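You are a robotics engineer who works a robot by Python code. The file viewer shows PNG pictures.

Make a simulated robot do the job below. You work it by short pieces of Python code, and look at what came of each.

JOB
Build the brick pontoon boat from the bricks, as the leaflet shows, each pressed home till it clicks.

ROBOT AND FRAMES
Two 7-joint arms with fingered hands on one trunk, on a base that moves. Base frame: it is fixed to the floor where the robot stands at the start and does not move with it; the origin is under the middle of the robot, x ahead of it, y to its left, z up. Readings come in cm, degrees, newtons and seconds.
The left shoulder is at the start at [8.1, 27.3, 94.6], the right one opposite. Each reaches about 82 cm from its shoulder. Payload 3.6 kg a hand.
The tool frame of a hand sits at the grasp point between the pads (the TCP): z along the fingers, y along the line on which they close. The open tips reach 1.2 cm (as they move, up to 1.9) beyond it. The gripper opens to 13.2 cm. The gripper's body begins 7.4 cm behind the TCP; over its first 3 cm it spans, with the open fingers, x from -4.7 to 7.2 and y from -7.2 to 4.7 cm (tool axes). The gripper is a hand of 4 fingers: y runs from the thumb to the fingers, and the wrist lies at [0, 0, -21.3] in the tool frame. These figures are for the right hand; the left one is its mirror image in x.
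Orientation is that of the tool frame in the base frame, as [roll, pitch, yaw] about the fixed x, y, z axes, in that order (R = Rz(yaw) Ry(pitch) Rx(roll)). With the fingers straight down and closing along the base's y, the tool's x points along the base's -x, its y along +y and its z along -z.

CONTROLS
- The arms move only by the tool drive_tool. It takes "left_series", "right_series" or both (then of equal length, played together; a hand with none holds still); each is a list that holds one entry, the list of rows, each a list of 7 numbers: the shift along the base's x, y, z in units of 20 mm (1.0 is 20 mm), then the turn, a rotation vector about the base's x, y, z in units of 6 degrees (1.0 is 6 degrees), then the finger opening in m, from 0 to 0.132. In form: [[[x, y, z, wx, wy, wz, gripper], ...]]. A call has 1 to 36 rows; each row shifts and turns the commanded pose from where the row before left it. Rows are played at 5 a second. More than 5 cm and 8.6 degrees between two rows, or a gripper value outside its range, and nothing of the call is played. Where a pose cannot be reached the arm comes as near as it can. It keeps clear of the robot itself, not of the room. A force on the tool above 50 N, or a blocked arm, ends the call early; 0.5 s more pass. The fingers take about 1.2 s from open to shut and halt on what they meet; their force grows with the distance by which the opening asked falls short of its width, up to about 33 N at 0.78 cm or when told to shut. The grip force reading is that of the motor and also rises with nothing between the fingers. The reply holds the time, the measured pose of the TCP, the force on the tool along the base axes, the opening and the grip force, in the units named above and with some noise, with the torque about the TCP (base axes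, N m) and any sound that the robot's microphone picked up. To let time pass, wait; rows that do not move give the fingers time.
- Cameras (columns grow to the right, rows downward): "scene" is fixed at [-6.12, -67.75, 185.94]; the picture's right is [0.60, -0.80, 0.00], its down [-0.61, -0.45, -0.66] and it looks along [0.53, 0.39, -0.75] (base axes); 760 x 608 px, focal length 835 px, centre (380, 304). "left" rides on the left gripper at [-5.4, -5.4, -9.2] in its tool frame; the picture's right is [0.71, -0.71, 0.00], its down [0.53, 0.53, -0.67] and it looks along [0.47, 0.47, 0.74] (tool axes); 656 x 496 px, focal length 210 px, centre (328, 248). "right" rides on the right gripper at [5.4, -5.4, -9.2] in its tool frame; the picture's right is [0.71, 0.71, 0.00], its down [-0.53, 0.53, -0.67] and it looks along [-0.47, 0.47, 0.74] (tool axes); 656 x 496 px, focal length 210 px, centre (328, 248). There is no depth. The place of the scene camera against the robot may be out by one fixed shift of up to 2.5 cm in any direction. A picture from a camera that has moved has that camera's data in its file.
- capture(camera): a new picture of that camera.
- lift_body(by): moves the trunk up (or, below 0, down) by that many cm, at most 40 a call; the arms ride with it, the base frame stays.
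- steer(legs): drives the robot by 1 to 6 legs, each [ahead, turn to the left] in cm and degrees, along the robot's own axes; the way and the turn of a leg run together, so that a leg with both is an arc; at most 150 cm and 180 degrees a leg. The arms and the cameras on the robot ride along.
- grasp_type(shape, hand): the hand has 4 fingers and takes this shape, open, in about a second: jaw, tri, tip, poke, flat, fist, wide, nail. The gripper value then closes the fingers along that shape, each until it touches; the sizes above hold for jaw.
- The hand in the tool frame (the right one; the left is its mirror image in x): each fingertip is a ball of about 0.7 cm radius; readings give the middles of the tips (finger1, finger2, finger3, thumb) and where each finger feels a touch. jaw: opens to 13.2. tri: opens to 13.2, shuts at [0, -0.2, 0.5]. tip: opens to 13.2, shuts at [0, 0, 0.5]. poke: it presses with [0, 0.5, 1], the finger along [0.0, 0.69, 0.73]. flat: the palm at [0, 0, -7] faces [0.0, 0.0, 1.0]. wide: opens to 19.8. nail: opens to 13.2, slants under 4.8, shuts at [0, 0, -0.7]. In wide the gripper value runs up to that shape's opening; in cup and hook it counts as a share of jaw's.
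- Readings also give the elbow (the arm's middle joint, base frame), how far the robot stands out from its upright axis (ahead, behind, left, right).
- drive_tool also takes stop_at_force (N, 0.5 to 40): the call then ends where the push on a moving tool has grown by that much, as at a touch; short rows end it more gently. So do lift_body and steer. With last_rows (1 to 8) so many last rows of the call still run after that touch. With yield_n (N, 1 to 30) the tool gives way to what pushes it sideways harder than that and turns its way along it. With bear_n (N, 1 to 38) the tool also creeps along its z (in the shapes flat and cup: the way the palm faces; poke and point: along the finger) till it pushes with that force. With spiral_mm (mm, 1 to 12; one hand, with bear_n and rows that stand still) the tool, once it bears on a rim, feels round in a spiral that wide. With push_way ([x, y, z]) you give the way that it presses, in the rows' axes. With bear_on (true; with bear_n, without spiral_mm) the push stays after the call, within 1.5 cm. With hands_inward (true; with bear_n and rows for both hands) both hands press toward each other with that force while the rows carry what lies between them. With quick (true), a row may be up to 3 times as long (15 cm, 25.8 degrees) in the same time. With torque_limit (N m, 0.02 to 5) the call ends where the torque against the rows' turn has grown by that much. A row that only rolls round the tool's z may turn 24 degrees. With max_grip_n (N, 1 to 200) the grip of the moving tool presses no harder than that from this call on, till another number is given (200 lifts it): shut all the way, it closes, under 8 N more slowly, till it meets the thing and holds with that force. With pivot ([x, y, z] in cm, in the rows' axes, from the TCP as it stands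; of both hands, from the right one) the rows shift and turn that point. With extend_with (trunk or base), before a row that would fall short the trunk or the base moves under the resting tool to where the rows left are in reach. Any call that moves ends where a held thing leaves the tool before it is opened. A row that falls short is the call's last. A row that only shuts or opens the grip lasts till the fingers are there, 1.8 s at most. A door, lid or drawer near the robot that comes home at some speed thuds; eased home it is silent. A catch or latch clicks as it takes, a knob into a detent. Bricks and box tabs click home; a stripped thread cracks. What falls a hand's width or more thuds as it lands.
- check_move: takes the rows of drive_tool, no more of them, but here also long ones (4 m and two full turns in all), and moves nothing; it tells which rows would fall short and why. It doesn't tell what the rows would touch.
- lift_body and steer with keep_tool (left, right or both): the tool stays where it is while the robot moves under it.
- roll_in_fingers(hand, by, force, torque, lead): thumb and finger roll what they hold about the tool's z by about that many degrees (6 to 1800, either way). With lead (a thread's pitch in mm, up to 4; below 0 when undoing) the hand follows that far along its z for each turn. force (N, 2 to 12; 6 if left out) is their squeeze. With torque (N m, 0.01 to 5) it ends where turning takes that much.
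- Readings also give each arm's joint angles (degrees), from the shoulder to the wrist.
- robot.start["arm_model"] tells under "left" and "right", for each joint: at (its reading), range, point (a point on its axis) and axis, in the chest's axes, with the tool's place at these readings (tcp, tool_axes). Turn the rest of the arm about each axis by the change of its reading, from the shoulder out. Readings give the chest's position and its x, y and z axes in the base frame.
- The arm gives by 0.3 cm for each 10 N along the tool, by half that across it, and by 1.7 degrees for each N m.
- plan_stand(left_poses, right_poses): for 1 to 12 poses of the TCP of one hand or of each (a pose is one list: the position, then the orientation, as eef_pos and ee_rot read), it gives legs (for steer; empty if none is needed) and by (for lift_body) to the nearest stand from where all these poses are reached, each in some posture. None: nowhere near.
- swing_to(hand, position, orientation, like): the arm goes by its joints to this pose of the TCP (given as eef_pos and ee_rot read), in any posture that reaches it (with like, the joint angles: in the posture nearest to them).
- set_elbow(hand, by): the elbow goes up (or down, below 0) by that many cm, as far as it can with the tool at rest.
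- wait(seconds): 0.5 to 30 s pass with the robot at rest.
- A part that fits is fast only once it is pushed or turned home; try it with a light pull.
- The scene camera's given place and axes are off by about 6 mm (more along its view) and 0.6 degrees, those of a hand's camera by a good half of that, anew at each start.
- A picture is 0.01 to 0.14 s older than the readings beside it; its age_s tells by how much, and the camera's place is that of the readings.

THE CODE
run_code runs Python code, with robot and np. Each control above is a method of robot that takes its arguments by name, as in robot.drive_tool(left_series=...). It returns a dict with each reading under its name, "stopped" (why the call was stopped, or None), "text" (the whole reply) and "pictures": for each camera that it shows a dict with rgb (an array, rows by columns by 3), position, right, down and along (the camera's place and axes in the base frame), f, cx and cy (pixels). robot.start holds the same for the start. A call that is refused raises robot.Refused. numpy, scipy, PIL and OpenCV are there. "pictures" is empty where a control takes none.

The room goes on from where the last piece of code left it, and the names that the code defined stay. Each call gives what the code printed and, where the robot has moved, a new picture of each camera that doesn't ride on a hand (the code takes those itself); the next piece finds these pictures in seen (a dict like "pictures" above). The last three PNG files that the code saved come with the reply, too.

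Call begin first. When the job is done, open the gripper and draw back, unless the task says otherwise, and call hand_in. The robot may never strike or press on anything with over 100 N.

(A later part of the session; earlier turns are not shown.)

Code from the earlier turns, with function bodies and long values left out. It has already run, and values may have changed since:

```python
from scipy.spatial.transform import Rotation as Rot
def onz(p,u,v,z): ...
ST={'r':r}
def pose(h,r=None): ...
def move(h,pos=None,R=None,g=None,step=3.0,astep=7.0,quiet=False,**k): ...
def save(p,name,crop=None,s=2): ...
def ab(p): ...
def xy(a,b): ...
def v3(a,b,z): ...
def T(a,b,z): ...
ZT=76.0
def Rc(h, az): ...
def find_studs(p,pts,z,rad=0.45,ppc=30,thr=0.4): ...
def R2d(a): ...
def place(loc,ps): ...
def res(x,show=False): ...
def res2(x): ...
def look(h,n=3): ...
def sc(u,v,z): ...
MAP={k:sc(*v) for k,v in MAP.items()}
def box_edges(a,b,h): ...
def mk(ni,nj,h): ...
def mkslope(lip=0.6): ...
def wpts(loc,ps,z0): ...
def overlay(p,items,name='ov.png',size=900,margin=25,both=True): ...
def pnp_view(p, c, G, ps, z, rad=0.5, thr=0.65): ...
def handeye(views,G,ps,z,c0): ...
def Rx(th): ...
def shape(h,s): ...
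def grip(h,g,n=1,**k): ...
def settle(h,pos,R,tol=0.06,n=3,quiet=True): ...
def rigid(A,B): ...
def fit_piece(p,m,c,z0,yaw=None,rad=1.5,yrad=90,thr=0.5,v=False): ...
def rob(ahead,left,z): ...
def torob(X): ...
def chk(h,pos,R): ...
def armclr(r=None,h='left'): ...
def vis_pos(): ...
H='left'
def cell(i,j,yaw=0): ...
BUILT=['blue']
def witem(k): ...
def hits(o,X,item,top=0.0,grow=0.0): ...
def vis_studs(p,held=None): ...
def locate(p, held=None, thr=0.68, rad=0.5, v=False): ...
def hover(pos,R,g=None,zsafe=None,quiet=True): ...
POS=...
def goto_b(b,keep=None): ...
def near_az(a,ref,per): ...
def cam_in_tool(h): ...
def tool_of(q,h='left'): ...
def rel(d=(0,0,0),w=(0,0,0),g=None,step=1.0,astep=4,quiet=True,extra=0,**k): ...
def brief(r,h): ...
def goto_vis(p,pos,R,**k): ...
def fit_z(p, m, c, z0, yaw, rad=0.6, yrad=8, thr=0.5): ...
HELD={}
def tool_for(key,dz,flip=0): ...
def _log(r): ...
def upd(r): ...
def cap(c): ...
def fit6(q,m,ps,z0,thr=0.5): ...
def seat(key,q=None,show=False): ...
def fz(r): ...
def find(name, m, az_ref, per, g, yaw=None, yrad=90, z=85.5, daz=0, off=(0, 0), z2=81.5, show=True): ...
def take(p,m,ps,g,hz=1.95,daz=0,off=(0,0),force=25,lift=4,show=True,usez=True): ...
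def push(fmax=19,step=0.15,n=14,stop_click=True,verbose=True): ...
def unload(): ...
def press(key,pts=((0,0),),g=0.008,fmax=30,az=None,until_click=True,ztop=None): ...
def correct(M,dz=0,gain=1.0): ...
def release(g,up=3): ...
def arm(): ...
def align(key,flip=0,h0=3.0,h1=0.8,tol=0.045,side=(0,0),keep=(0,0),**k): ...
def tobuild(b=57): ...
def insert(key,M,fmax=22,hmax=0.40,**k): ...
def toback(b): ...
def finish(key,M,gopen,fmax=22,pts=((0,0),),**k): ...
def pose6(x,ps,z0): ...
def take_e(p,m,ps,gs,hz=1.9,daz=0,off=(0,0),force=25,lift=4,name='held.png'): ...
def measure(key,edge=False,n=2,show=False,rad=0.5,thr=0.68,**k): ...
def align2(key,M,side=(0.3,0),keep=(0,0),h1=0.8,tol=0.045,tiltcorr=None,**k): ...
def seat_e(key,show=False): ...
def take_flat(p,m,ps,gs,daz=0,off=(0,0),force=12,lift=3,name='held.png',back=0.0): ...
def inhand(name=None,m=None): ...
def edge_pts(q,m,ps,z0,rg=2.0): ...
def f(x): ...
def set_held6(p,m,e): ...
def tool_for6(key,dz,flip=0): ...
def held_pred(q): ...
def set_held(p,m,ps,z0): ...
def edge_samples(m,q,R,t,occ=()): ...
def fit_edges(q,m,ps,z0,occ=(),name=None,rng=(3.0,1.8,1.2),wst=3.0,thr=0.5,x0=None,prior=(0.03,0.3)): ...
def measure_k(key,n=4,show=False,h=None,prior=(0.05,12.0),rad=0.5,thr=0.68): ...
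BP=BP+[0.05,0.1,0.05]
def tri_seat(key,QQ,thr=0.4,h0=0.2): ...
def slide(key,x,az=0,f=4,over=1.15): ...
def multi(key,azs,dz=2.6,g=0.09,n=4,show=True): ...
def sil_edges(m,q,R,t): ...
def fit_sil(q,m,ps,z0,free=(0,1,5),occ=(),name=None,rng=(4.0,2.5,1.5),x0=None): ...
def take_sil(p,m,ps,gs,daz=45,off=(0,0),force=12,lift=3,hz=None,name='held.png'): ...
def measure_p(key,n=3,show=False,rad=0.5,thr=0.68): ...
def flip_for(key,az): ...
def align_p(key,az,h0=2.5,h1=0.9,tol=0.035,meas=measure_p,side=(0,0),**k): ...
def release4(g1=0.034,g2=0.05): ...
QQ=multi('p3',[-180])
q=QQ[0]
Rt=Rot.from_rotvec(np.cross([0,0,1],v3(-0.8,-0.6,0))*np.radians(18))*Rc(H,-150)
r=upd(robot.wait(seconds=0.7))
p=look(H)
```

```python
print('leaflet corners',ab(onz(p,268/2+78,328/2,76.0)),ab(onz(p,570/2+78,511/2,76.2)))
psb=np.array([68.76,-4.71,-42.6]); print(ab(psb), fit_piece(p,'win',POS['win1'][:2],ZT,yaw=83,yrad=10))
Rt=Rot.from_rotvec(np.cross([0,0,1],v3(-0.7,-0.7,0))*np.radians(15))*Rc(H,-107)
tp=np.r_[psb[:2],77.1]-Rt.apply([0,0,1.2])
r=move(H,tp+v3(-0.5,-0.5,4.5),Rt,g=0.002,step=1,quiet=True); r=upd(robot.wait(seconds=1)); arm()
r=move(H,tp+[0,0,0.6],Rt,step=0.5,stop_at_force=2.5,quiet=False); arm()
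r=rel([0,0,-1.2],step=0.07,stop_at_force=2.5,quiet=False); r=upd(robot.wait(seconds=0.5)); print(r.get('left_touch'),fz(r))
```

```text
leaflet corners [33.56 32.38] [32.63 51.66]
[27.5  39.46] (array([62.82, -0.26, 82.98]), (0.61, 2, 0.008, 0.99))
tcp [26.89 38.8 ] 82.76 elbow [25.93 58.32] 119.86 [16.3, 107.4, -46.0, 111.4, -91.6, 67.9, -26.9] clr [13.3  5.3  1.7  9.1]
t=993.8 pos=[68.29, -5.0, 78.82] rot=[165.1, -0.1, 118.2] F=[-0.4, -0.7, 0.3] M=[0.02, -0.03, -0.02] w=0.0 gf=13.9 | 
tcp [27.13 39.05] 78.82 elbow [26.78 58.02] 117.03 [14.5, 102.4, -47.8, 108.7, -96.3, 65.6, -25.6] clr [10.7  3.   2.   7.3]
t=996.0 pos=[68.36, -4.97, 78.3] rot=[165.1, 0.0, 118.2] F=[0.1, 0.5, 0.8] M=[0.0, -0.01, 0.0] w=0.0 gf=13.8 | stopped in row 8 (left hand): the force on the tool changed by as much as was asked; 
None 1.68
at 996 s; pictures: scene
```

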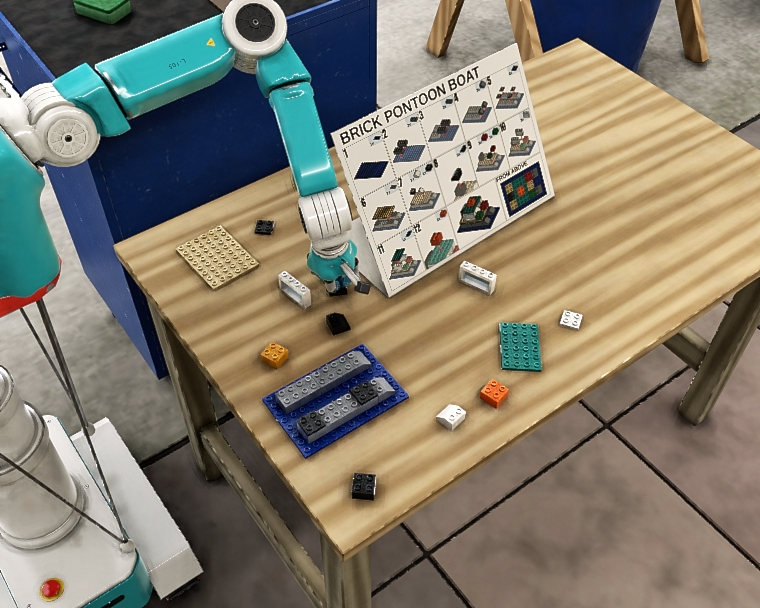

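```python
r=rel(v3(0.3,-3,0),step=0.4,bear_n=3,push_way=[0,0,-1],quiet=False); arm()
p=look(H); save(p,'left.png',s=3,crop=(228,120,428,300))
```

```text
t=998.6 pos=[68.01, -7.81, 78.47] rot=[165.1, -0.1, 118.2] F=[0.4, 0.8, 2.5] M=[-0.03, -0.01, -0.01] w=0.0 gf=13.9 | 
tcp [27.68 36.28] 78.47 elbow [26.79 56.58] 114.41 [18.5, 96.6, -46.8, 102.8, -97.7, 71.0, -27.7] clr [7.9 2.5 1.  8.6]
at 999 s; pictures: scene, left.png
```

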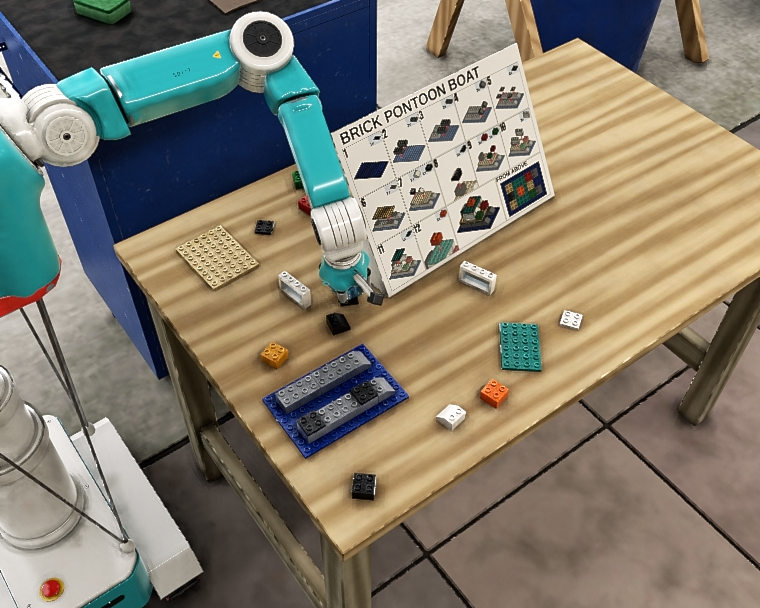

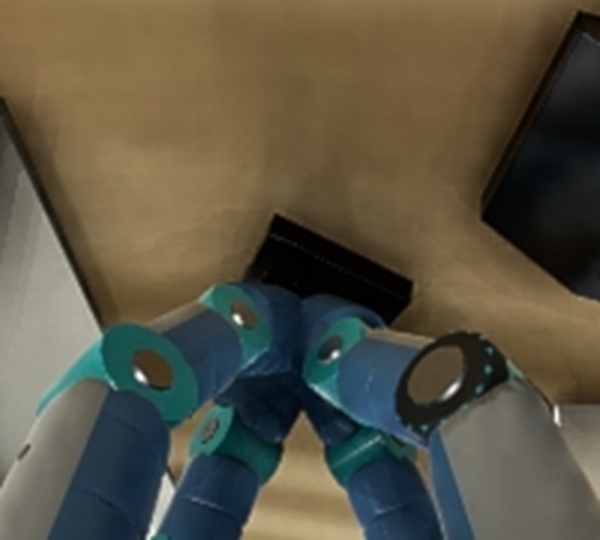

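```python
r=upd(robot.set_elbow(hand='left',by=7)); arm(); print(r['left_contact_force'])
for d in [v3(0.2,-3,0),v3(0.2,-3,0),v3(0.8,-3,0),v3(1.5,-3,0)]:
    r=rel(d,step=0.4,bear_n=3,push_way=[0,0,-1]); arm()
    if armclr()[1]<2.5: break
r=rel([0,0,4],step=0.8,quiet=False); print(ab(pose(H)[0]))
```

```text
tcp [27.68 36.26] 78.44 elbow [24.46 51.31] 120.9 [93.2, 96.2, -136.3, 102.8, -88.9, 52.9, -26.5] clr [12.4  6.3  1.   8.7]
[-0.1, -1.5, 1.8]
tcp [27.8  33.22] 78.36 elbow [24.1  48.95] 120.29 [91.4, 91.5, -133.8, 97.0, -84.1, 53.3, -29.4] clr [11.7  7.7  0.5 10.8]
tcp [27.82 30.25] 78.27 elbow [23.25 46.5 ] 119.69 [89.6, 86.9, -131.2, 90.5, -79.4, 54.3, -32.5] clr [11.7  9.3  1.1 13. ]
tcp [28.88 27.14] 78.31 elbow [22.23 44.26] 118.62 [87.2, 82.4, -128.5, 82.3, -74.5, 55.9, -37.3] clr [11.6 10.6  2.1 15.1]
tcp [30.42 24.17] 78.28 elbow [21.44 42.46] 117.02 [83.7, 77.5, -125.3, 71.3, -69.2, 58.3, -44.1] clr [11.3 11.3  3.9 17.2]
t=1010.9 pos=[67.02, -20.18, 82.21] rot=[165.1, -0.2, 118.1] F=[-0.2, 1.1, -0.4] M=[0.01, -0.02, -0.03] w=0.0 gf=14.6 | 
[30.32 24.15]
at 1011 s; pictures: scene
```

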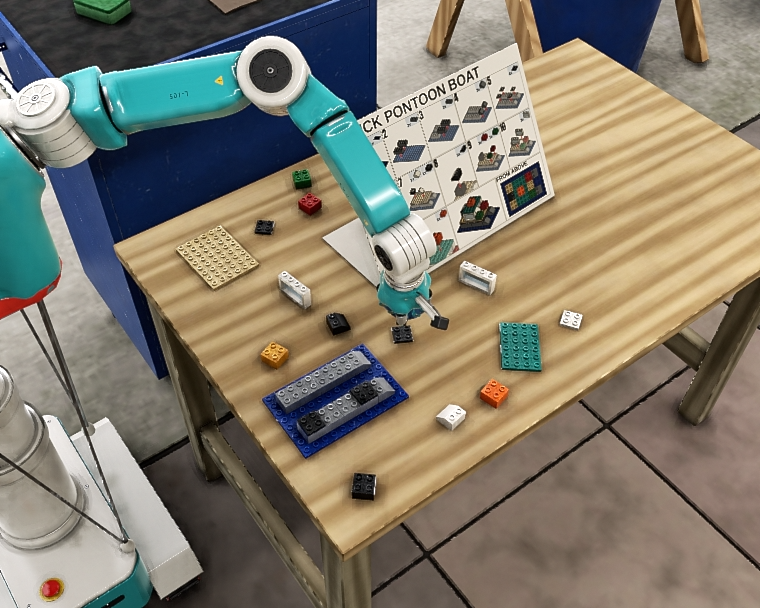

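```python
def find_sil(name,m,c,az_ref,g,daz=45,z=83.5,z2=80.5,per=90,yaw=None,yrad=45,show=False):
    r=hover([*c,z],Rc(H,az_ref),g=g,quiet=False,zsafe=max(z,pose(H)[0][2]))
    p=look(H); ps,q=fit_piece(p,m,c,ZT,yaw=yaw,yrad=yrad,rad=1.0,thr=0.4); e=fit_sil(p,m,ps,ZT+0.05); print(name,ps,q,e); ps=e[0]
    ps[2]=near_az(ps[2],az_ref-daz,per)
    r=hover([*ps[:2],z2],Rc(H,ps[2]+daz),zsafe=z2+1,quiet=False)
    p=look(H); e=fit_sil(p,m,ps,ZT+0.05,rng=(7,4,2.5,1.5),name='find.png' if show else None); print(name,e); POS[name]=e[0]
    assert e[3]['med']<0.3
    return p,e[0]
def take_sil(p,m,ps,gs,daz=45,off=(0,0),force=14,lift=3,hz=None,name=None):
    r=goto_vis(p,[*place(np.array([off]),ps)[0],ZT+(hz or 1.9)],Rc(H,ps[2]+daz),step=0.6,stop_at_force=3)
    if hz is None: r=rel([0,0,-1.0],step=0.08,stop_at_force=2,quiet=True)
    r=upd(robot.wait(seconds=0.5)); p0=look(H); a0=fit_sil(p0,m,ps,ZT+0.05); t0=tool_of(p0)[0]; print('down',a0,t0,fz(r))
    for g in gs: r=grip(H,g,max_grip_n=force,quiet=True); r=upd(robot.wait(seconds=0.5))
    print(r['left_fingertips'],r.get('left_touch'),r['left_finger_force'],r['left_grip_width'],fz(r))
    p1=look(H); a=fit_sil(p1,m,a0[0],ZT+0.05,rng=(7,4,2.5,1.5)); t1,R1=tool_of(p1); print('gripped',a,'off',R1.inv().apply(np.r_[a[0][:2],a[1]]-t1))
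    r=rel([0,0,lift],step=0.6); r=upd(robot.wait(seconds=0.5)); print(r.get('left_touch'),r['left_finger_force'],r['left_grip_width'])
    set_held(p1,m,a[0],a[1]); p=look(H,4); m_,pp,zp=held_pred(p)
    for fr in [(0,1,2,3,4,5),(0,1,2,5)]:
        e=fit_sil(p,m,pp,zp,free=fr,name=name); t,Rt=tool_of(p); print('lifted',e,'off',Rt.inv().apply(np.r_[e[0][:2],e[1]]-t))
    set_held(p,m,e[0],e[1]); return p
r=move(H,T(29,23,84),Rc(H,-107),g=0.048,step=1,quiet=True); arm()
p,ps=find_sil('bp2','p22',xy(30.6,24.4),-100,0.048)
p=take_sil(p,'p22',ps,[0.03,0.022],name='held.png')
```

```text
tcp [29.02 22.82] 84.11 elbow [23.79 47.92] 119.61 [86.5, 89.8, -116.7, 78.0, -64.4, 58.3, -51.3] clr [11.3  9.8  7.8 20.6]
at [67.4, -19.84, 83.45] want [ 67.36 -20.02  83.5 ] [84.8, 91.8, -117.1, 77.9, -63.3, 56.8, -47.5] clr [10.9  8.6  5.5 18.4]
bp2 [ 67.12 -19.94 -45.82] (0.54, 4, 0.034, 1.007) (array([ 67.12, -19.96, -45.69]), np.float64(76.05), array([0., 0.]), {'n': 147, 'med': 0.04})
at [67.12, -20.15, 80.39] want [ 67.12 -19.96  80.5 ] [81.2, 88.3, -117.7, 75.7, -61.6, 53.3, -38.6] clr [10.   8.   4.5 17. ]
bp2 (array([  67.01,  -19.87, -136.01]), np.float64(76.05), array([0., 0.]), {'n': 126, 'med': 0.06})
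t=1018.8 pos=[66.91, -20.16, 77.33] rot=[179.7, 0.4, 133.9] F=[-1.0, -0.7, 2.2] M=[-0.01, 0.01, -0.03] w=4.7 gf=0.0 | stopped in row 10 (left hand): the force on the tool changed by as much as was asked; 
down (array([  67.11,  -19.89, -135.93]), np.float64(76.05), array([0., 0.]), {'n': 121, 'med': 0.07}) [ 67.02 -19.94  77.33] 2.25
[[-1.61, 0.02, 0.31], [0.02, 1.69, 0.35], [1.75, 0.02, 0.26], [-0.04, -1.68, 0.23]] [[-1.52, 0.22, 0.96], [0.17, 1.48, 1.05], [1.55, 0.02, 1.06], [-0.08, -1.56, 0.85]] 14.5 3.08 5.33
gripped (array([  67.11,  -20.04, -136.34]), np.float64(76.05), array([0., 0.]), {'n': 27, 'med': 0.06}) off [0.03 0.01 1.51]
[[-1.51, -0.26, 1.03], [0.29, 1.55, 0.89], [1.69, 0.13, 1.01], [-0.08, -1.65, 0.91]] 13.5 3.04
lifted (array([  67.03,  -20.01, -135.94]), np.float64(78.89305013145372), array([0.48, 0.41]), {'n': 28, 'med': 0.03}) off [0.02 0.   1.53]
lifted (array([  67.02,  -20.01, -135.85]), np.float64(78.90646664413914), array([0., 0.]), {'n': 27, 'med': 0.04}) off [ 0.02 -0.    1.52]
at 1024 s; pictures: scene, held.png
```

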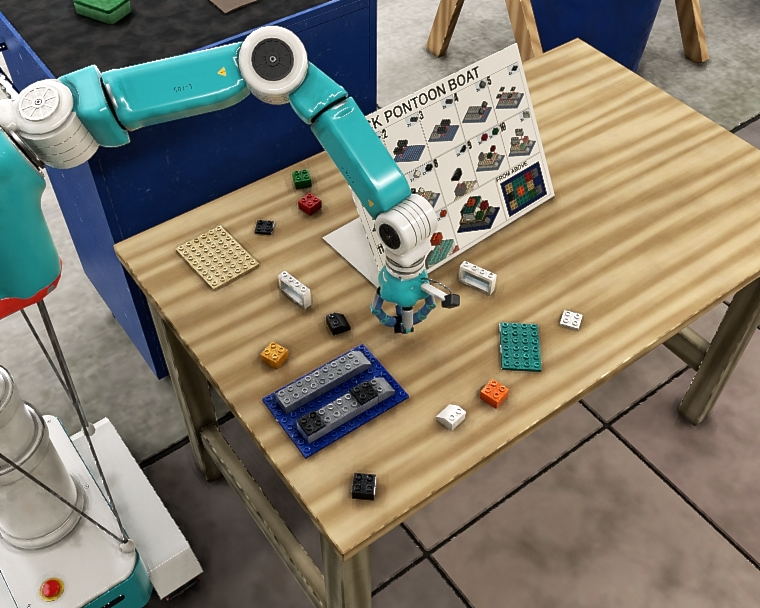

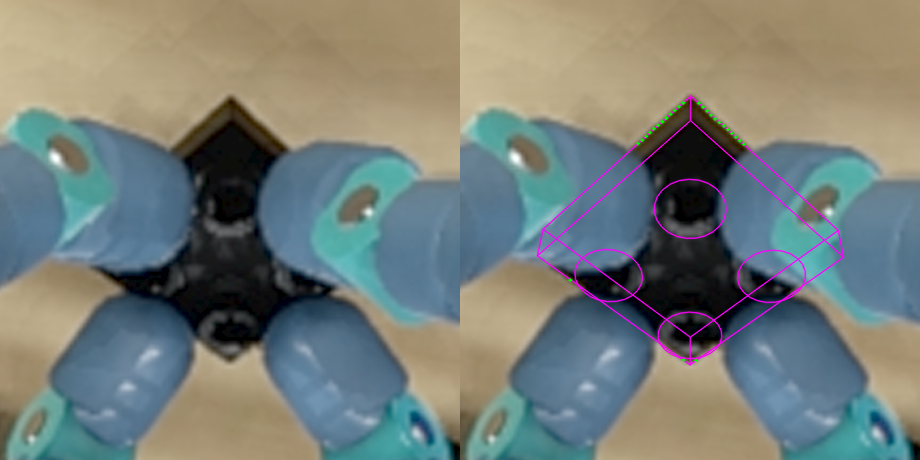

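```python
rel([0,0,4],step=1.2)
M=align_p('p4',-135)
r=rel([0,0,-1.0],step=0.06,stop_at_force=2.5,quiet=False); M=measure_p('p4')
r,c,d=push(15.5,step=0.1); M=measure_p('p4')
release4(); QQ=multi('p4',[-180])
if c: BUILT.append('p4')
print(c,BUILT)
```

```text
at [54.48, -17.08, 82.45] want [ 54.38 -17.12  82.58] [87.6, 88.6, -112.9, 99.3, -78.3, 56.0, -70.2] clr [11.6 11.6 14.1 26.1]
p4: pred err [0.042, 0.101] yaw 0.35 above 2.50 hand tilt [0.34 0.42] | studs [-0.01  0.12] -2.2 (0.33, 1, None, None) loc (37, 39, 0.25) shift [-0.06 -0.07 -0.03]
p4: pred err [0.029, -0.014] yaw -0.13 above 0.88 hand tilt [0.32 0.44] | studs [-0.02 -0.01] -2.7 (0.34, 1, None, None) loc (27, 36, 0.35) shift [-0.05  0.   -0.03]
t=1034.8 pos=[54.36, -17.23, 80.34] rot=[-179.9, -0.4, 71.8] F=[-0.9, -0.6, -0.3] M=[0.03, 0.01, -0.01] w=3.04 gf=14.2 | stopped in row 12 (left hand): the force on the tool changed by as much as was asked; 
p4: pred err [0.003, 0.04] yaw 0.06 above 0.34 hand tilt [0.36 0.56] | studs [-0.04  0.04] -2.6 (0.35, 1, None, None) loc (25, 30, 0.29) shift [-0.1  -0.18 -0.27]
   SOUND: heard: click
push [(1.9, 80.33), (4.6, 80.33), (6.2, 80.32), (8.6, 80.3), (9.9, 80.26), (8.7, 80.06), (8.7, 80.06), (10.7, 80.04)] [1.14, 1.22, 10.65] [0.02, 0.01, -0.01]
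p4: pred err [0.007, 0.043] yaw 0.09 above 0.02 hand tilt [0.24 0.29] | studs [-0.01  0.05] -2.9 (0.34, 1, None, None) loc (22, 27, 0.32) shift [-0.25  0.01 -0.27]
-180 studs at z0 [-0.   -0.02] -0.0 (0.67, 4, 0.019, 1.001) loc (26, 29, 0.12) shift [-0.24 -0.02 -0.08]
True ['blue', 'g1', 'g2', 'g3', 'g4', 's1', 's2', 'p1', 'p3', 'p4']
at 1047 s; pictures: scene, ov.png
```

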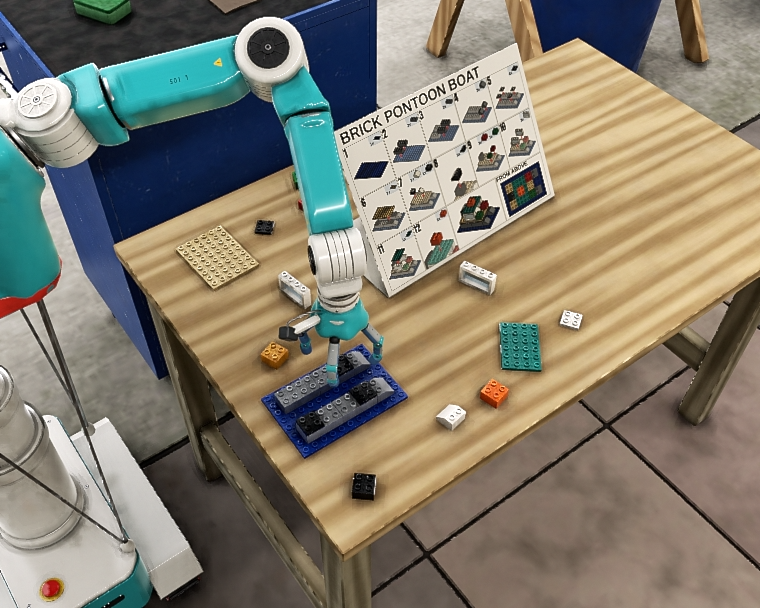

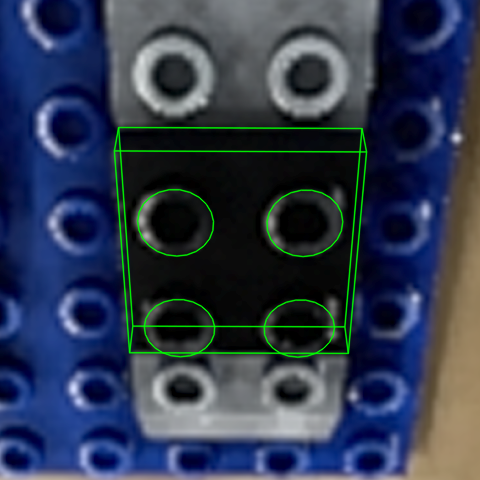

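```python
BP=BP+[-0.2,-0.04,-0.15]
toback(82)
r=move(H,T(21,57,86),Rc(H,-107),g=0.046,quiet=True); arm()
p=look(H); ps,q=fit_piece(p,'tan',MAP['tan'],ZT,rad=1.0); print('tan',ps,q,ab(ps)); POS['tan']=ps
print([ab(x) for x in place(np.array([[6.4,4.8],[-6.4,4.8],[-6.4,-4.8],[6.4,-4.8]]),ps)])
p,ps=find_sil('bp3','p22',POS['bp3'][:2],-107,0.046,show=True); arm()
print([ab(x) for x in place(np.array([[3,0],[0,3],[-3,0],[0,-3]]),ps)])
```

```text
tcp [14.03 32.54] 88.06 elbow [25.47 55.97] 121.63 [86.3, 105.8, -103.1, 124.2, -85.9, 64.8, -13.2] clr [13.9 11.7 14.9 22.4]
base None [-32.85  81.87] -106.2 tcp [13.81 50.07] [86.3, 105.9, -103.1, 124.2, -85.8, 64.8, -13.4] [25.3 13.5 14.  16.2]
tcp [13.81 50.07] 88.02 elbow [25.13 73.62] 121.84 [86.3, 105.9, -103.1, 124.2, -85.8, 64.8, -13.4] clr [25.3 13.5 14.  16.2]
tcp [21.05 57.15] 85.97 elbow [24.57 81.44] 122.79 [79.1, 120.3, -107.0, 124.3, -86.9, 57.6, -29.7] clr [32.3  9.2  9.8 10. ]
tan [61.48 16.99 76.61] (0.65, 30, 0.058, 0.997) [14.23 58.12]
[array([ 9.05, 64.21]), array([ 9.83, 51.44]), array([19.41, 52.02]), array([18.64, 64.79])]
at [72.54, 15.51, 83.51] want [72.6 15.6 83.5] [74.6, 122.1, -110.9, 118.9, -85.6, 51.4, -39.2] clr [33.5  8.1  9.   8.9]
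bp3 [72.37 15.56 31.94] (0.63, 4, 0.011, 0.995) (array([72.38, 15.55, 31.71]), np.float64(76.05), array([0., 0.]), {'n': 154, 'med': 0.08})
at [72.3, 15.5, 80.52] want [72.38 15.55 80.5 ] [71.8, 117.8, -113.9, 117.2, -87.5, 45.0, -33.2] clr [31.4  8.2  9.2  9.9]
bp3 (array([  72.4 ,   15.51, -148.39]), np.float64(76.05), array([0., 0.]), {'n': 113, 'med': 0.09})
tcp [25.02 59.83] 80.52 elbow [24.9  80.77] 122.14 [71.8, 117.8, -113.9, 117.2, -87.5, 45.0, -33.2] clr [31.4  8.2  9.2  9.9]
[array([23.12, 57.62]), array([27.36, 57.87]), array([27.1 , 62.11]), array([22.87, 61.85])]
at 1058 s; pictures: scene, find.png
```

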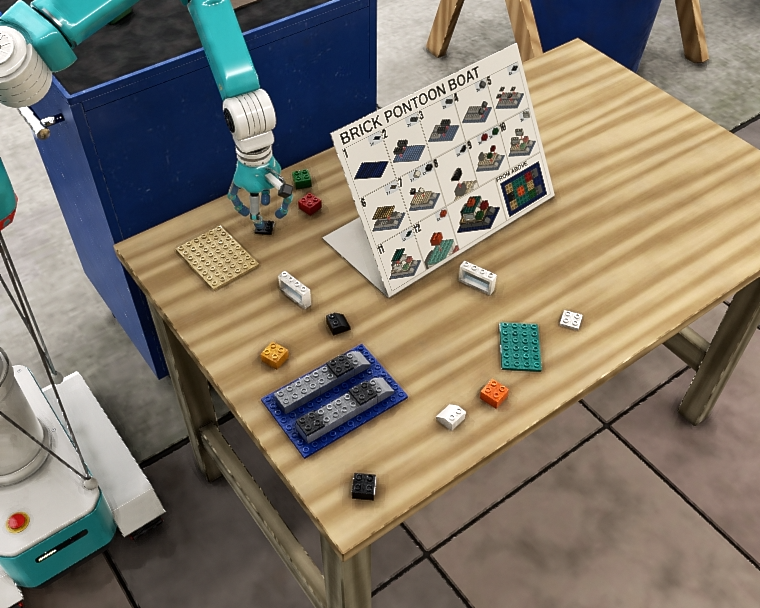

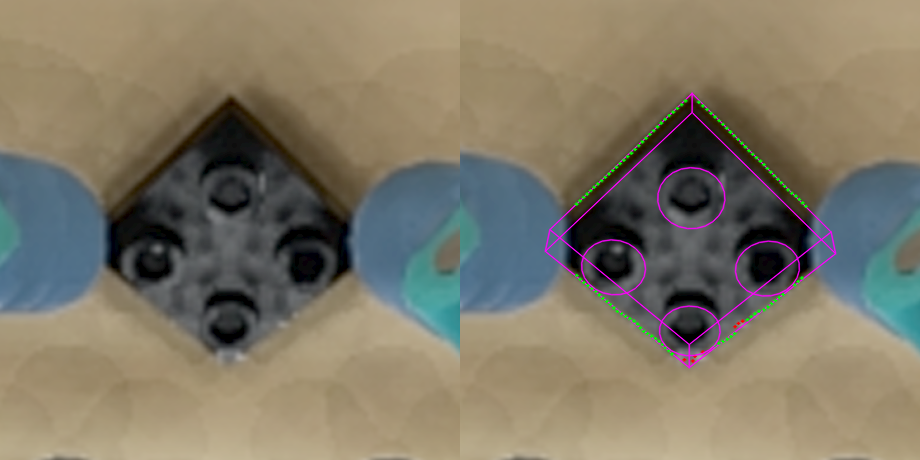

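```python
p=take_sil(p,'p22',ps,[0.03,0.022])
assert abs(HELD['off'][2]-1.55)<0.2 and np.linalg.norm(HELD['off'][:2])<0.2
tobuild(60)
M=align_p('p2',-45)
r=rel([0,0,-1.0],step=0.06,stop_at_force=2.5,quiet=False); M=measure_p('p2')
r,c,d=push(15.5,step=0.1); M=measure_p('p2')
release4(); QQ=multi('p2',[0])
if c: BUILT.append('p2')
print(c,BUILT)
```

```text
t=1062.0 pos=[72.23, 15.4, 77.37] rot=[180.0, 0.0, 121.7] F=[-0.7, -0.2, 0.6] M=[-0.02, -0.03, 0.02] w=4.53 gf=0.1 | stopped in row 10 (left hand): the force on the tool changed by as much as was asked; 
down (array([  72.46,   15.74, -148.62]), np.float64(76.05), array([0., 0.]), {'n': 87, 'med': 0.17}) [72.32 15.38 77.28] 0.87
[[-1.71, -0.03, 0.37], [-0.01, 1.67, 0.48], [1.78, -0.01, 0.41], [0.01, -1.44, 0.28]] [[-1.6, -0.02, 0.95], [0.22, 1.7, 1.0], [1.64, -0.06, 1.01], [0.01, -1.45, 1.06]] 12.5 2.69 9.08
gripped (array([  72.44,   15.6 , -148.97]), np.float64(76.05), array([0., 0.]), {'n': 32, 'med': 0.09}) off [-0.03  0.03  1.54]
[[-1.6, 0.14, 1.07], [-0.13, 1.58, 0.98], [1.6, -0.05, 1.11], [-0.09, -1.61, 1.02]] 14.2 2.67
lifted (array([  72.41,   15.77, -148.91]), np.float64(78.615368401114), array([1.4 , 4.88]), {'n': 32, 'med': 0.04}) off [0.12 0.17 1.84]
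lifted (array([  72.36,   15.63, -148.44]), np.float64(78.83376541464006), array([0., 0.]), {'n': 31, 'med': 0.05}) off [0.03 0.05 1.62]
tcp [16.02 50.59] 87.96 elbow [25.19 75.36] 121.83 [76.1, 108.8, -93.9, 122.7, -84.8, 64.1, -14.5] clr [26.6 11.8 11.9 13.4]
base None [-32.5  59.8] -106.3 tcp [16.16 28.59] [76.1, 109.0, -93.9, 122.8, -84.8, 64.0, -14.5] [13.4 11.7 14.2 23. ]
tcp [16.16 28.59] 87.87 elbow [25.39 53.37] 121.93 [76.1, 109.0, -93.9, 122.8, -84.8, 64.0, -14.5] clr [13.4 11.7 14.2 23. ]
at [44.95, -14.19, 82.71] want [ 45.07 -14.24  82.68] [76.5, 89.3, -95.4, 120.7, -93.1, 62.1, 45.7] clr [10.4 11.4 23.  25.6]
p2: pred err [0.002, -0.026] yaw -0.02 above 2.59 hand tilt [ 0.07 -0.22] | studs [-0.02 -0.06] 0.2 (0.34, 1, None, None) loc (35, 38, 0.2) shift [0.04 0.24 0.15]
p2: pred err [0.048, 0.024] yaw -0.01 above 0.89 hand tilt [ 0.1  -0.09] | studs [ 0.   -0.01] 0.4 (0.32, 0, None, None) loc (29, 32, 0.2) shift [-0.03  0.24  0.12]
p2: pred err [-0.02, -0.049] yaw -0.02 above 0.94 hand tilt [ 0.06 -0.06] | studs [-0.07 -0.09] -0.2 (0.31, 0, None, None) loc (25, 32, 0.23) shift [0.15 0.16 0.16]
p2: pred err [-0.017, -0.041] yaw -0.01 above 0.93 hand tilt [ 0.08 -0.1 ] | studs [-0.06 -0.08] 0.4 (0.32, 0, None, None) loc (29, 33, 0.21) shift [0.15 0.15 0.15]
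p2: pred err [-0.032, 0.035] yaw -0.01 above 0.96 hand tilt [ 0.08 -0.01] | studs [-0.08 -0.01] -0.2 (0.32, 0, None, None) loc (30, 33, 0.2) shift [0.03 0.19 0.16]
p2: pred err [-0.035, 0.031] yaw -0.01 above 0.95 hand tilt [ 0.1  -0.03] | studs [-0.08 -0.01] 0.3 (0.32, 0, None, None) loc (29, 33, 0.24) shift [0.04 0.2  0.16]
t=1085.4 pos=[45.11, -14.09, 80.51] rot=[-179.8, 0.2, 162.2] F=[-0.7, -0.2, 2.6] M=[-0.01, -0.01, 0.01] w=2.59 gf=14.0 | stopped in row 12 (left hand): the force on the tool changed by as much as was asked; 
p2: pred err [-0.002, 0.018] yaw -0.08 above 0.33 hand tilt [ 0.03 -0.02] | studs [-0.05 -0.02] 0.2 (0.3, 0, None, None) loc (21, 29, 0.22) shift [0.12 0.23 0.21]
push [(2.0, 80.5), (4.9, 80.5), (6.3, 80.47), (8.3, 80.36), (8.7, 80.35), (9.5, 80.31), (9.3, 80.1), (11.0, 80.07), (13.0, 80.05), (15.7, 80.18)] [0.7, 2.29, 15.7] [-0.12, -0.01, -0.03]
p2: pred err [-0.003, -0.009] yaw -0.06 above -0.01 hand tilt [ 0.08 -0.43] | studs [-0.18  0.13] -4.4 (0.27, 0, None, None) loc (24, 31, 0.26) shift [0.28 0.16 0.11]
0 studs at z0 [ 0.   -0.03] 0.2 (0.6, 4, 0.029, 0.992) loc (18, 23, 0.22) shift [ 0.36 -0.01 -0.11]
False ['blue', 'g1', 'g2', 'g3', 'g4', 's1', 's2', 'p1', 'p3', 'p4']
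at 1100 s; pictures: scene, ov.png
```

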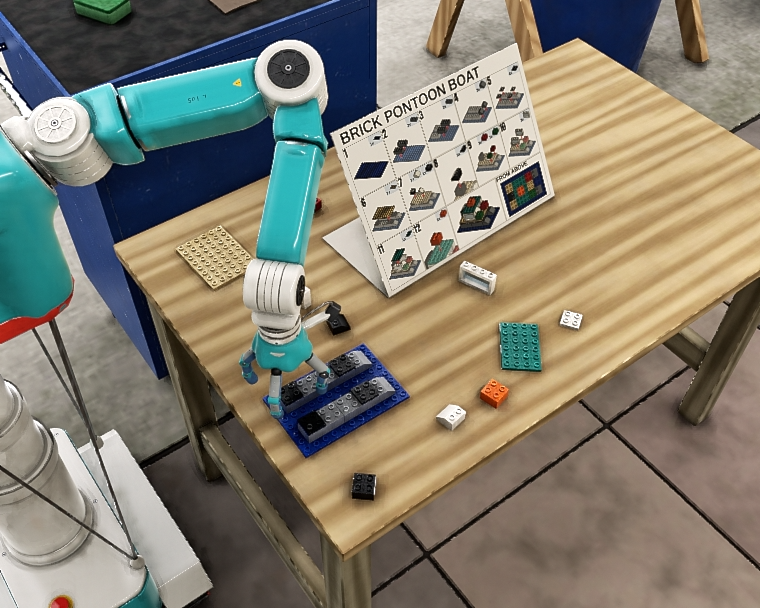

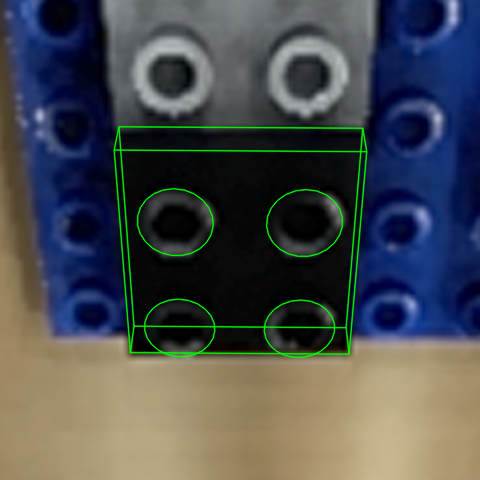

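```python
BP=BP+[0.3,0.05,-0.05]
c=press('p2',fmax=26); print(c)
if c: BUILT.append('p2')
QQ=multi('p2',[-90],show=False)
```

```text
t=1106.3 pos=[45.37, -14.3, 80.94] rot=[179.9, 0.3, -152.9] F=[-0.9, -0.5, 1.9] M=[-0.01, 0.06, 0.0] w=0.9 gf=0.0 | stopped in row 9 (left hand): the force on the tool changed by as much as was asked; 
   SOUND: heard: click
push [(5.0, 80.94), (7.3, 80.97), (10.4, 80.92)] [1.1, -0.56, 10.41] [0.02, -0.01, 0.0]
True
-90 studs at z0 [-0.01  0.01] 0.2 (0.56, 4, 0.014, 1.002) loc (48, 48, 0.2) shift [ 0.01 -0.06  0.1 ]
at 1114 s; pictures: scene
```

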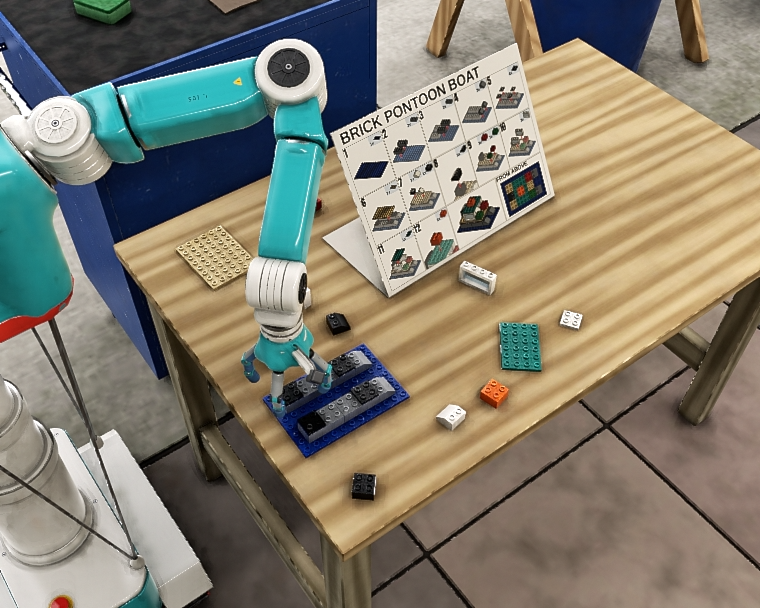

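```python
toback(87)
ps=POS['tan'].copy(); ps[2]-=180
print(chk(H,[*ps[:2],77.4],Rc(H,ps[2]+45)))
r=hover([*ps[:2],83],Rc(H,ps[2]+45),g=0.132,quiet=False); arm()
p=look(H); ps,q=fit_piece(p,'tan',ps[:2],ZT,yaw=ps[2],yrad=3,rad=0.6); print(ps,q)
goto_vis(p,[*ps[:2],79.2],Rc(H,ps[2]+45),step=0.8); r=upd(robot.wait(seconds=0.5)); arm()
p=look(H); ps,q=fit_piece(p,'tan',ps[:2],ZT,yaw=ps[2],yrad=3,rad=0.6); print(ps,q,tool_of(p)[0],r['left_fingertips'])
overlay(p,[('tan',ps,ZT)],margin=25,name='find.png',size=900,both=False)
```

```text
tcp [13.86 27.74] 87.98 elbow [25.41 51.53] 120.97 [73.3, 105.8, -88.5, 124.2, -85.6, 66.1, -12.8] clr [12.1 11.8 16.6 25.4]
base None [-32.56  87.4 ] -106.2 tcp [13.58 55.2 ] [73.3, 105.8, -88.5, 124.2, -85.6, 66.1, -12.8] [29.4 15.3 15.5 16.5]
tcp [13.58 55.2 ] 88.12 elbow [25.26 79.09] 121.21 [73.3, 105.8, -88.5, 124.2, -85.6, 66.1, -12.8] clr [29.4 15.3 15.5 16.5]
every row is in reach
at [61.49, 16.92, 82.86] want [61.48 16.99 83.  ] [64.2, 106.3, -90.9, 126.6, -92.9, 56.6, 37.4] clr [29.5 14.9 15.9 13.3]
tcp [14.27 58.05] 82.86 elbow [25.49 79.7 ] 120.47 [64.2, 106.3, -90.9, 126.6, -92.9, 56.6, 37.4] clr [29.5 14.9 15.9 13.3]
[  61.6    17.15 -103.56] (0.82, 48, 0.034, 0.997)
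tcp [14.16 58.22] 79.12 elbow [25.89 77.95] 118.44 [60.2, 101.9, -92.6, 124.4, -98.7, 52.2, 41.0] clr [27.  15.3 16.4 14.8]
[  61.51   17.12 -103.58] (0.79, 47, 0.058, 0.993) [61.48 17.06 79.19] [[-7.15, -0.05, 0.52], [0.04, 7.28, 0.59], [7.22, 0.06, 0.57], [-0.01, -7.3, 0.51]]
at 1123 s; pictures: scene, find.png
```

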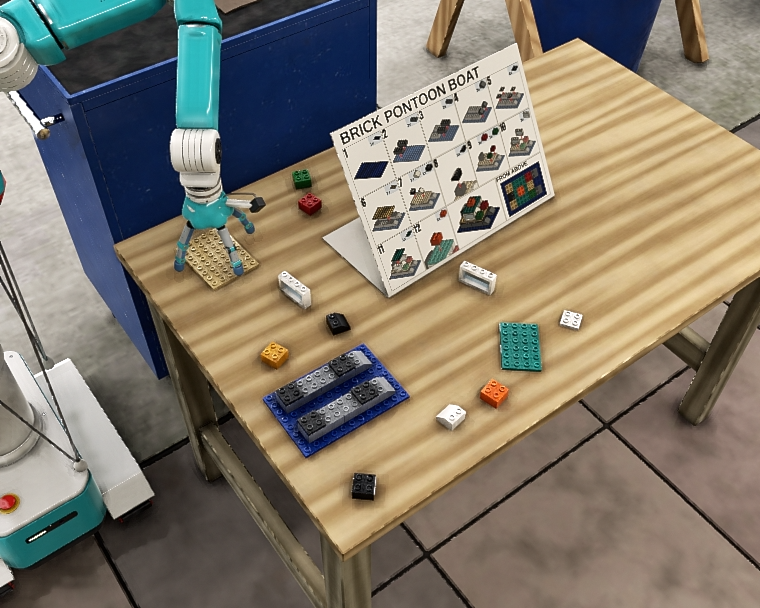

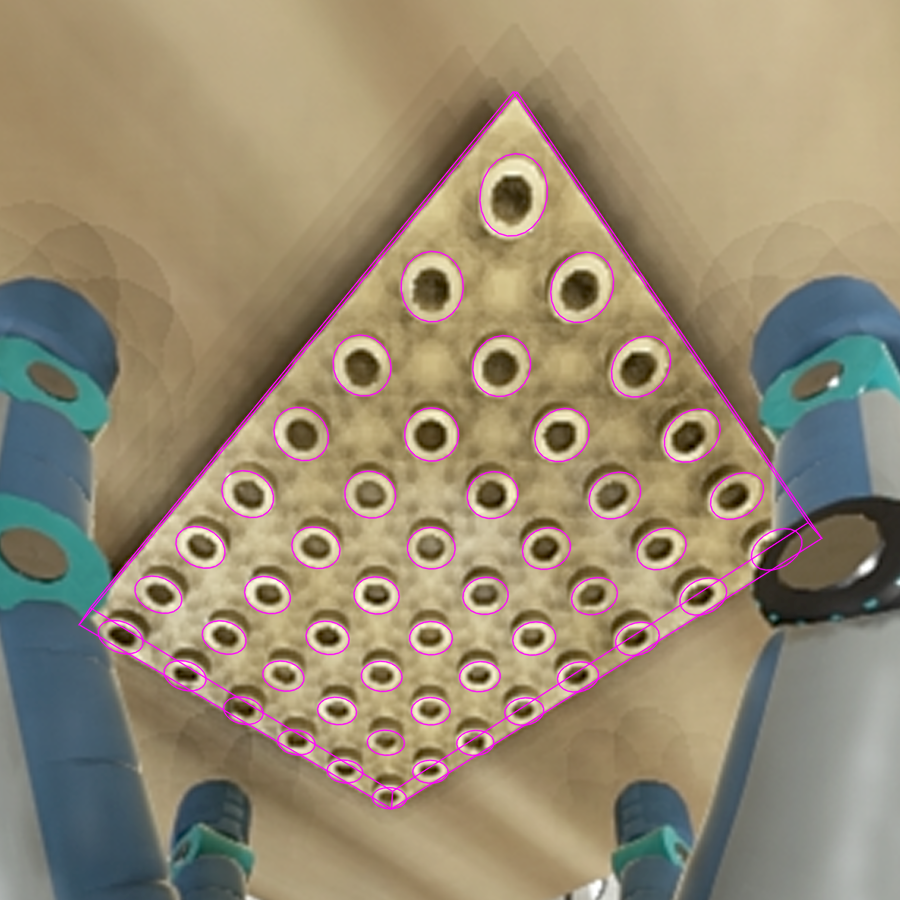

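```python
goto_vis(p,[*ps[:2],78.4],Rc(H,ps[2]+45),step=0.4,stop_at_force=2.5,quiet=False)
r=rel([0,0,-1.5],step=0.08,stop_at_force=2.5,quiet=False); r=upd(robot.wait(seconds=0.5)); print(r.get('left_touch'),fz(r))
p0=look(H); print(fit_z(p0,'tan',ps[:2],ZT,ps[2],yrad=2),tool_of(p0)[0])
if pose(H)[0][2]<77.6:
  for g in [0.122,0.11,0.098,0.09]:
    r=grip(H,g,max_grip_n=14,quiet=True); r=upd(robot.wait(seconds=0.7)); print(g,r['left_fingertips'],r.get('left_touch'),r['left_finger_force'],r['left_grip_width'],fz(r))
    tc=r.get('left_touch')
    if tc and all(t is not None for t in tc) and r['left_finger_force']>10: break
  p1=look(H); a=fit_z(p1,'tan',ps[:2],ZT,ps[2],yrad=3); print(a,fit6(p1,'tan',a[0],a[1]),tool_of(p1)[0])
```

```text
t=1123.6 pos=[61.52, 17.08, 78.53] rot=[-179.9, -0.1, 166.8] F=[-0.2, 0.4, 1.1] M=[-0.01, -0.02, -0.03] w=13.15 gf=0.0 | 
t=1128.1 pos=[61.44, 17.11, 77.13] rot=[-179.9, -0.1, 166.7] F=[-0.4, 0.9, 1.0] M=[-0.02, -0.01, -0.01] w=13.11 gf=0.1 | stopped in row 19 (left hand): the force on the tool changed by as much as was asked; 
[[-7.23, 0.05, 1.04], [-0.05, 7.24, 1.15], [7.28, -0.01, 1.13], [-0.06, -7.25, 1.1]] 2.18
(array([  61.39,   17.17, -103.45]), np.float64(75.98099946727217), (0.8, 45, 0.018, 1.0)) [61.41 17.09 77.14]
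0.122 [[-6.17, 0.02, 0.81], [0.04, 6.55, 0.68], [6.22, 0.04, 0.83], [-0.1, -6.65, 0.73]] [None, [0.09, 6.08, 0.59], None, [-0.01, -6.79, 0.93]] 0.7 11.99 12.43
0.11 [[-5.93, 0.04, 0.58], [-0.03, 6.63, 0.51], [5.93, -0.02, 0.68], [0.08, -6.48, 0.51]] [None, [0.03, 6.0, 0.62], None, [-0.02, -6.43, 0.8]] 2.5 11.13 8.81
0.098 [[-5.18, -0.04, 0.7], [0.03, 6.44, 0.44], [5.21, -0.08, 0.72], [0.05, -6.42, 0.47]] [[-4.73, 0.02, 0.72], [-0.08, 6.01, 0.56], [4.87, -0.02, 0.82], [0.01, -6.3, 0.73]] 14.1 10.53 9.69
(array([  61.34,   16.75, -103.02]), np.float64(76.20834672889198), (0.72, 41, 0.09, 0.999)) (array([-0.05, -0.04, -0.09,  0.06,  1.41, -0.43]), 44, np.float64(0.11576507274286751)) [61.4  17.13 77.46]
at 1133 s; pictures: scene
```

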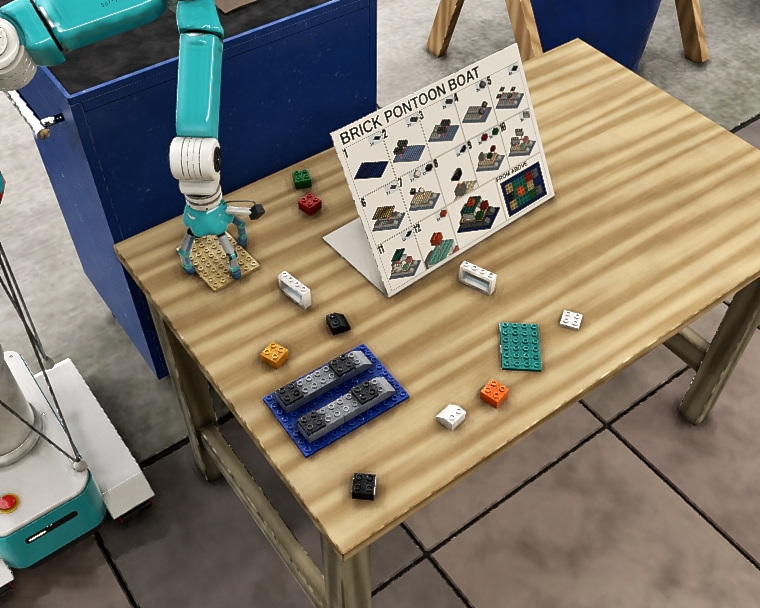

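```python
def inhand6(m,c=None,z=None,yaw=None):
    p=look(H,3); t,Rt=tool_of(p)
    if c is None: _,pp,z=held_pred(p); c=pp[:2]; yaw=pp[2]
    ps_,zz,q=fit_z(p,m,c,z,yaw,yrad=3,rad=0.5); x,n,e6=fit6(p,m,ps_,zz); e=(np.r_[place(x[None,:2],ps_)[0],ps_[2]+x[5]],zz+x[2],x[3:5])
    set_held6(p,m,e); r=ST['r']; print('off',HELD['off'],'tilt',x[3:5],'n',n,round(e6,2),'z',round(e[1],2),r.get('left_touch'),r['left_finger_force'],fz(r)); return p,e
r=rel([0,0,1.8],step=0.3); r=upd(robot.wait(seconds=0.5))
t=pose(H)[0]; p,e=inhand6('tan',a[0][:2],t[2]-1.35,a[0][2])
for i in range(2):
    upd(robot.wait(seconds=3)); p,e=inhand6('tan')
print(ST['r']['left_fingertips'])
```

```text
off [ 0.01 -0.08  2.04] tilt [ 0.21 -0.43] n 44 0.1 z 76.87 [None, [0.04, 5.48, 1.1], None, [-0.02, -5.81, 1.06]] 0.6 -0.47
off [ 0.01 -0.15  2.08] tilt [ 0.13 -0.96] n 43 0.1 z 76.82 [None, [-0.01, 5.53, 1.18], None, [-0.01, -5.94, 1.24]] 0.5 -0.23
off [ 0.01 -0.15  2.08] tilt [ 0.13 -0.96] n 43 0.1 z 76.8 [None, [0.0, 5.63, 1.19], None, [0.04, -5.94, 1.07]] 0.8 -0.41
[[-5.43, 0.0, 0.63], [0.02, 5.44, 0.5], [5.44, 0.0, 0.59], [0.04, -5.51, 0.52]]
at 1141 s; pictures: scene
```

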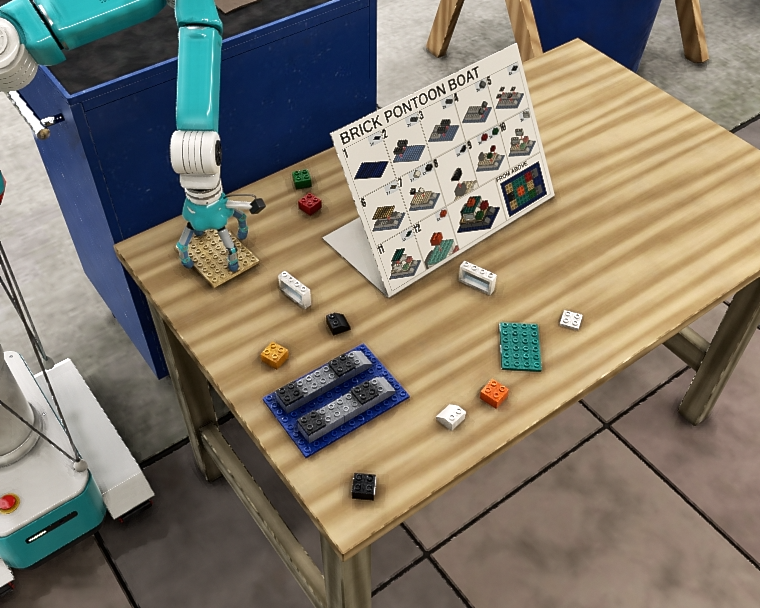

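```python
r=rel([0,0,-1.2],step=0.08,stop_at_force=2,quiet=False)
rel([0,0,0.1]); grip(H,0.115,quiet=True); rel([0,0,3.5],step=0.5); r=upd(robot.wait(seconds=0.5))
p=look(H); ps,q=fit_piece(p,'tan',ps[:2],ZT,yaw=ps[2],yrad=4,rad=0.7); print(ps,q)
r=hover([*ps[:2],83],Rc(H,ps[2]-45),zsafe=83,quiet=False)
shape(H,'tip'); grip(H,0.106,quiet=True); r=upd(robot.wait(seconds=1)); print(r['left_fingertips'],r['left_ee_rot'],ps); arm()
print([ab(x) for x in place(np.array([[9.6,0],[-9.6,0]]),ps)])
```

```text
t=1144.6 pos=[61.47, 17.14, 78.06] rot=[179.7, 0.2, 166.5] F=[0.6, -0.6, 0.8] M=[0.06, -0.01, 0.01] w=9.6 gf=0.6 | stopped in row 13 (left hand): the force on the tool changed by as much as was asked; 
[  61.68   17.68 -103.28] (0.77, 42, 0.029, 1.001)
at [61.74, 17.48, 82.9] want [61.68 17.68 83.  ] [58.1, 106.9, -84.8, 127.4, -93.1, 57.0, -52.1] clr [29.7 15.1 16.1 22.6]
[[-9.34, 0.02, -0.64], [0.03, 5.89, 0.57], [9.24, -0.01, -0.61], [0.02, -6.0, 0.62]] [-179.9, -0.4, 76.9] [  61.68   17.68 -103.28]
tcp [14.35 58.65] 82.91 elbow [25.58 80.04] 120.31 [58.1, 106.9, -84.8, 127.4, -93.1, 57.0, -52.1] clr [29.7 15.1 16.1 22.5]
[array([14.83, 49.26]), array([13.63, 68.42])]
at 1156 s; pictures: scene
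```

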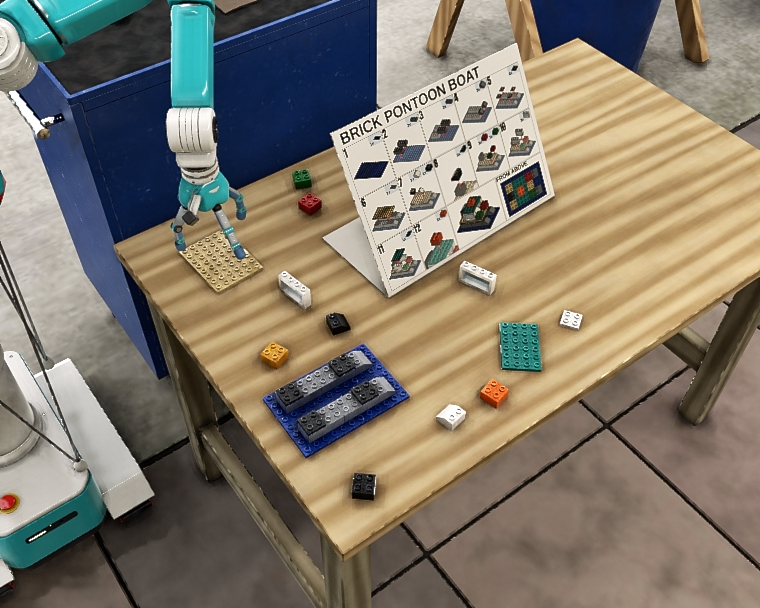

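```python
p=look(H); ps,q=fit_piece(p,'tan',ps[:2],ZT,yaw=ps[2],yrad=4,rad=2.0); print(ps,q,ab(ps))
goto_vis(p,[*ps[:2],79.3],Rc(H,ps[2]-45),step=0.8); r=upd(robot.wait(seconds=0.5)); arm()
p=look(H); ps,q=fit_piece(p,'tan',ps[:2],ZT,yaw=ps[2],yrad=3,rad=0.6); print(ps,q,tool_of(p)[0],r['left_fingertips'])
overlay(p,[('tan',ps,ZT)],margin=40,name='find.png',size=800,both=False)
```

```text
[  61.28   16.17 -103.34] (0.78, 48, 0.064, 1.009) [14.28 57.27]
tcp [14.36 57.  ] 79.21 elbow [25.64 77.3 ] 118.3 [61.9, 100.7, -93.2, 122.8, -97.9, 53.0, -49.5] clr [26.5 14.6 15.8 22.9]
[  61.32   15.95 -103.33] (0.78, 48, 0.069, 0.992) [61.36 16.   79.1 ] [[-9.34, 0.02, -0.64], [0.03, 5.89, 0.57], [9.24, -0.01, -0.61], [0.02, -6.0, 0.62]]
at 1158 s; pictures: scene, find.png
```

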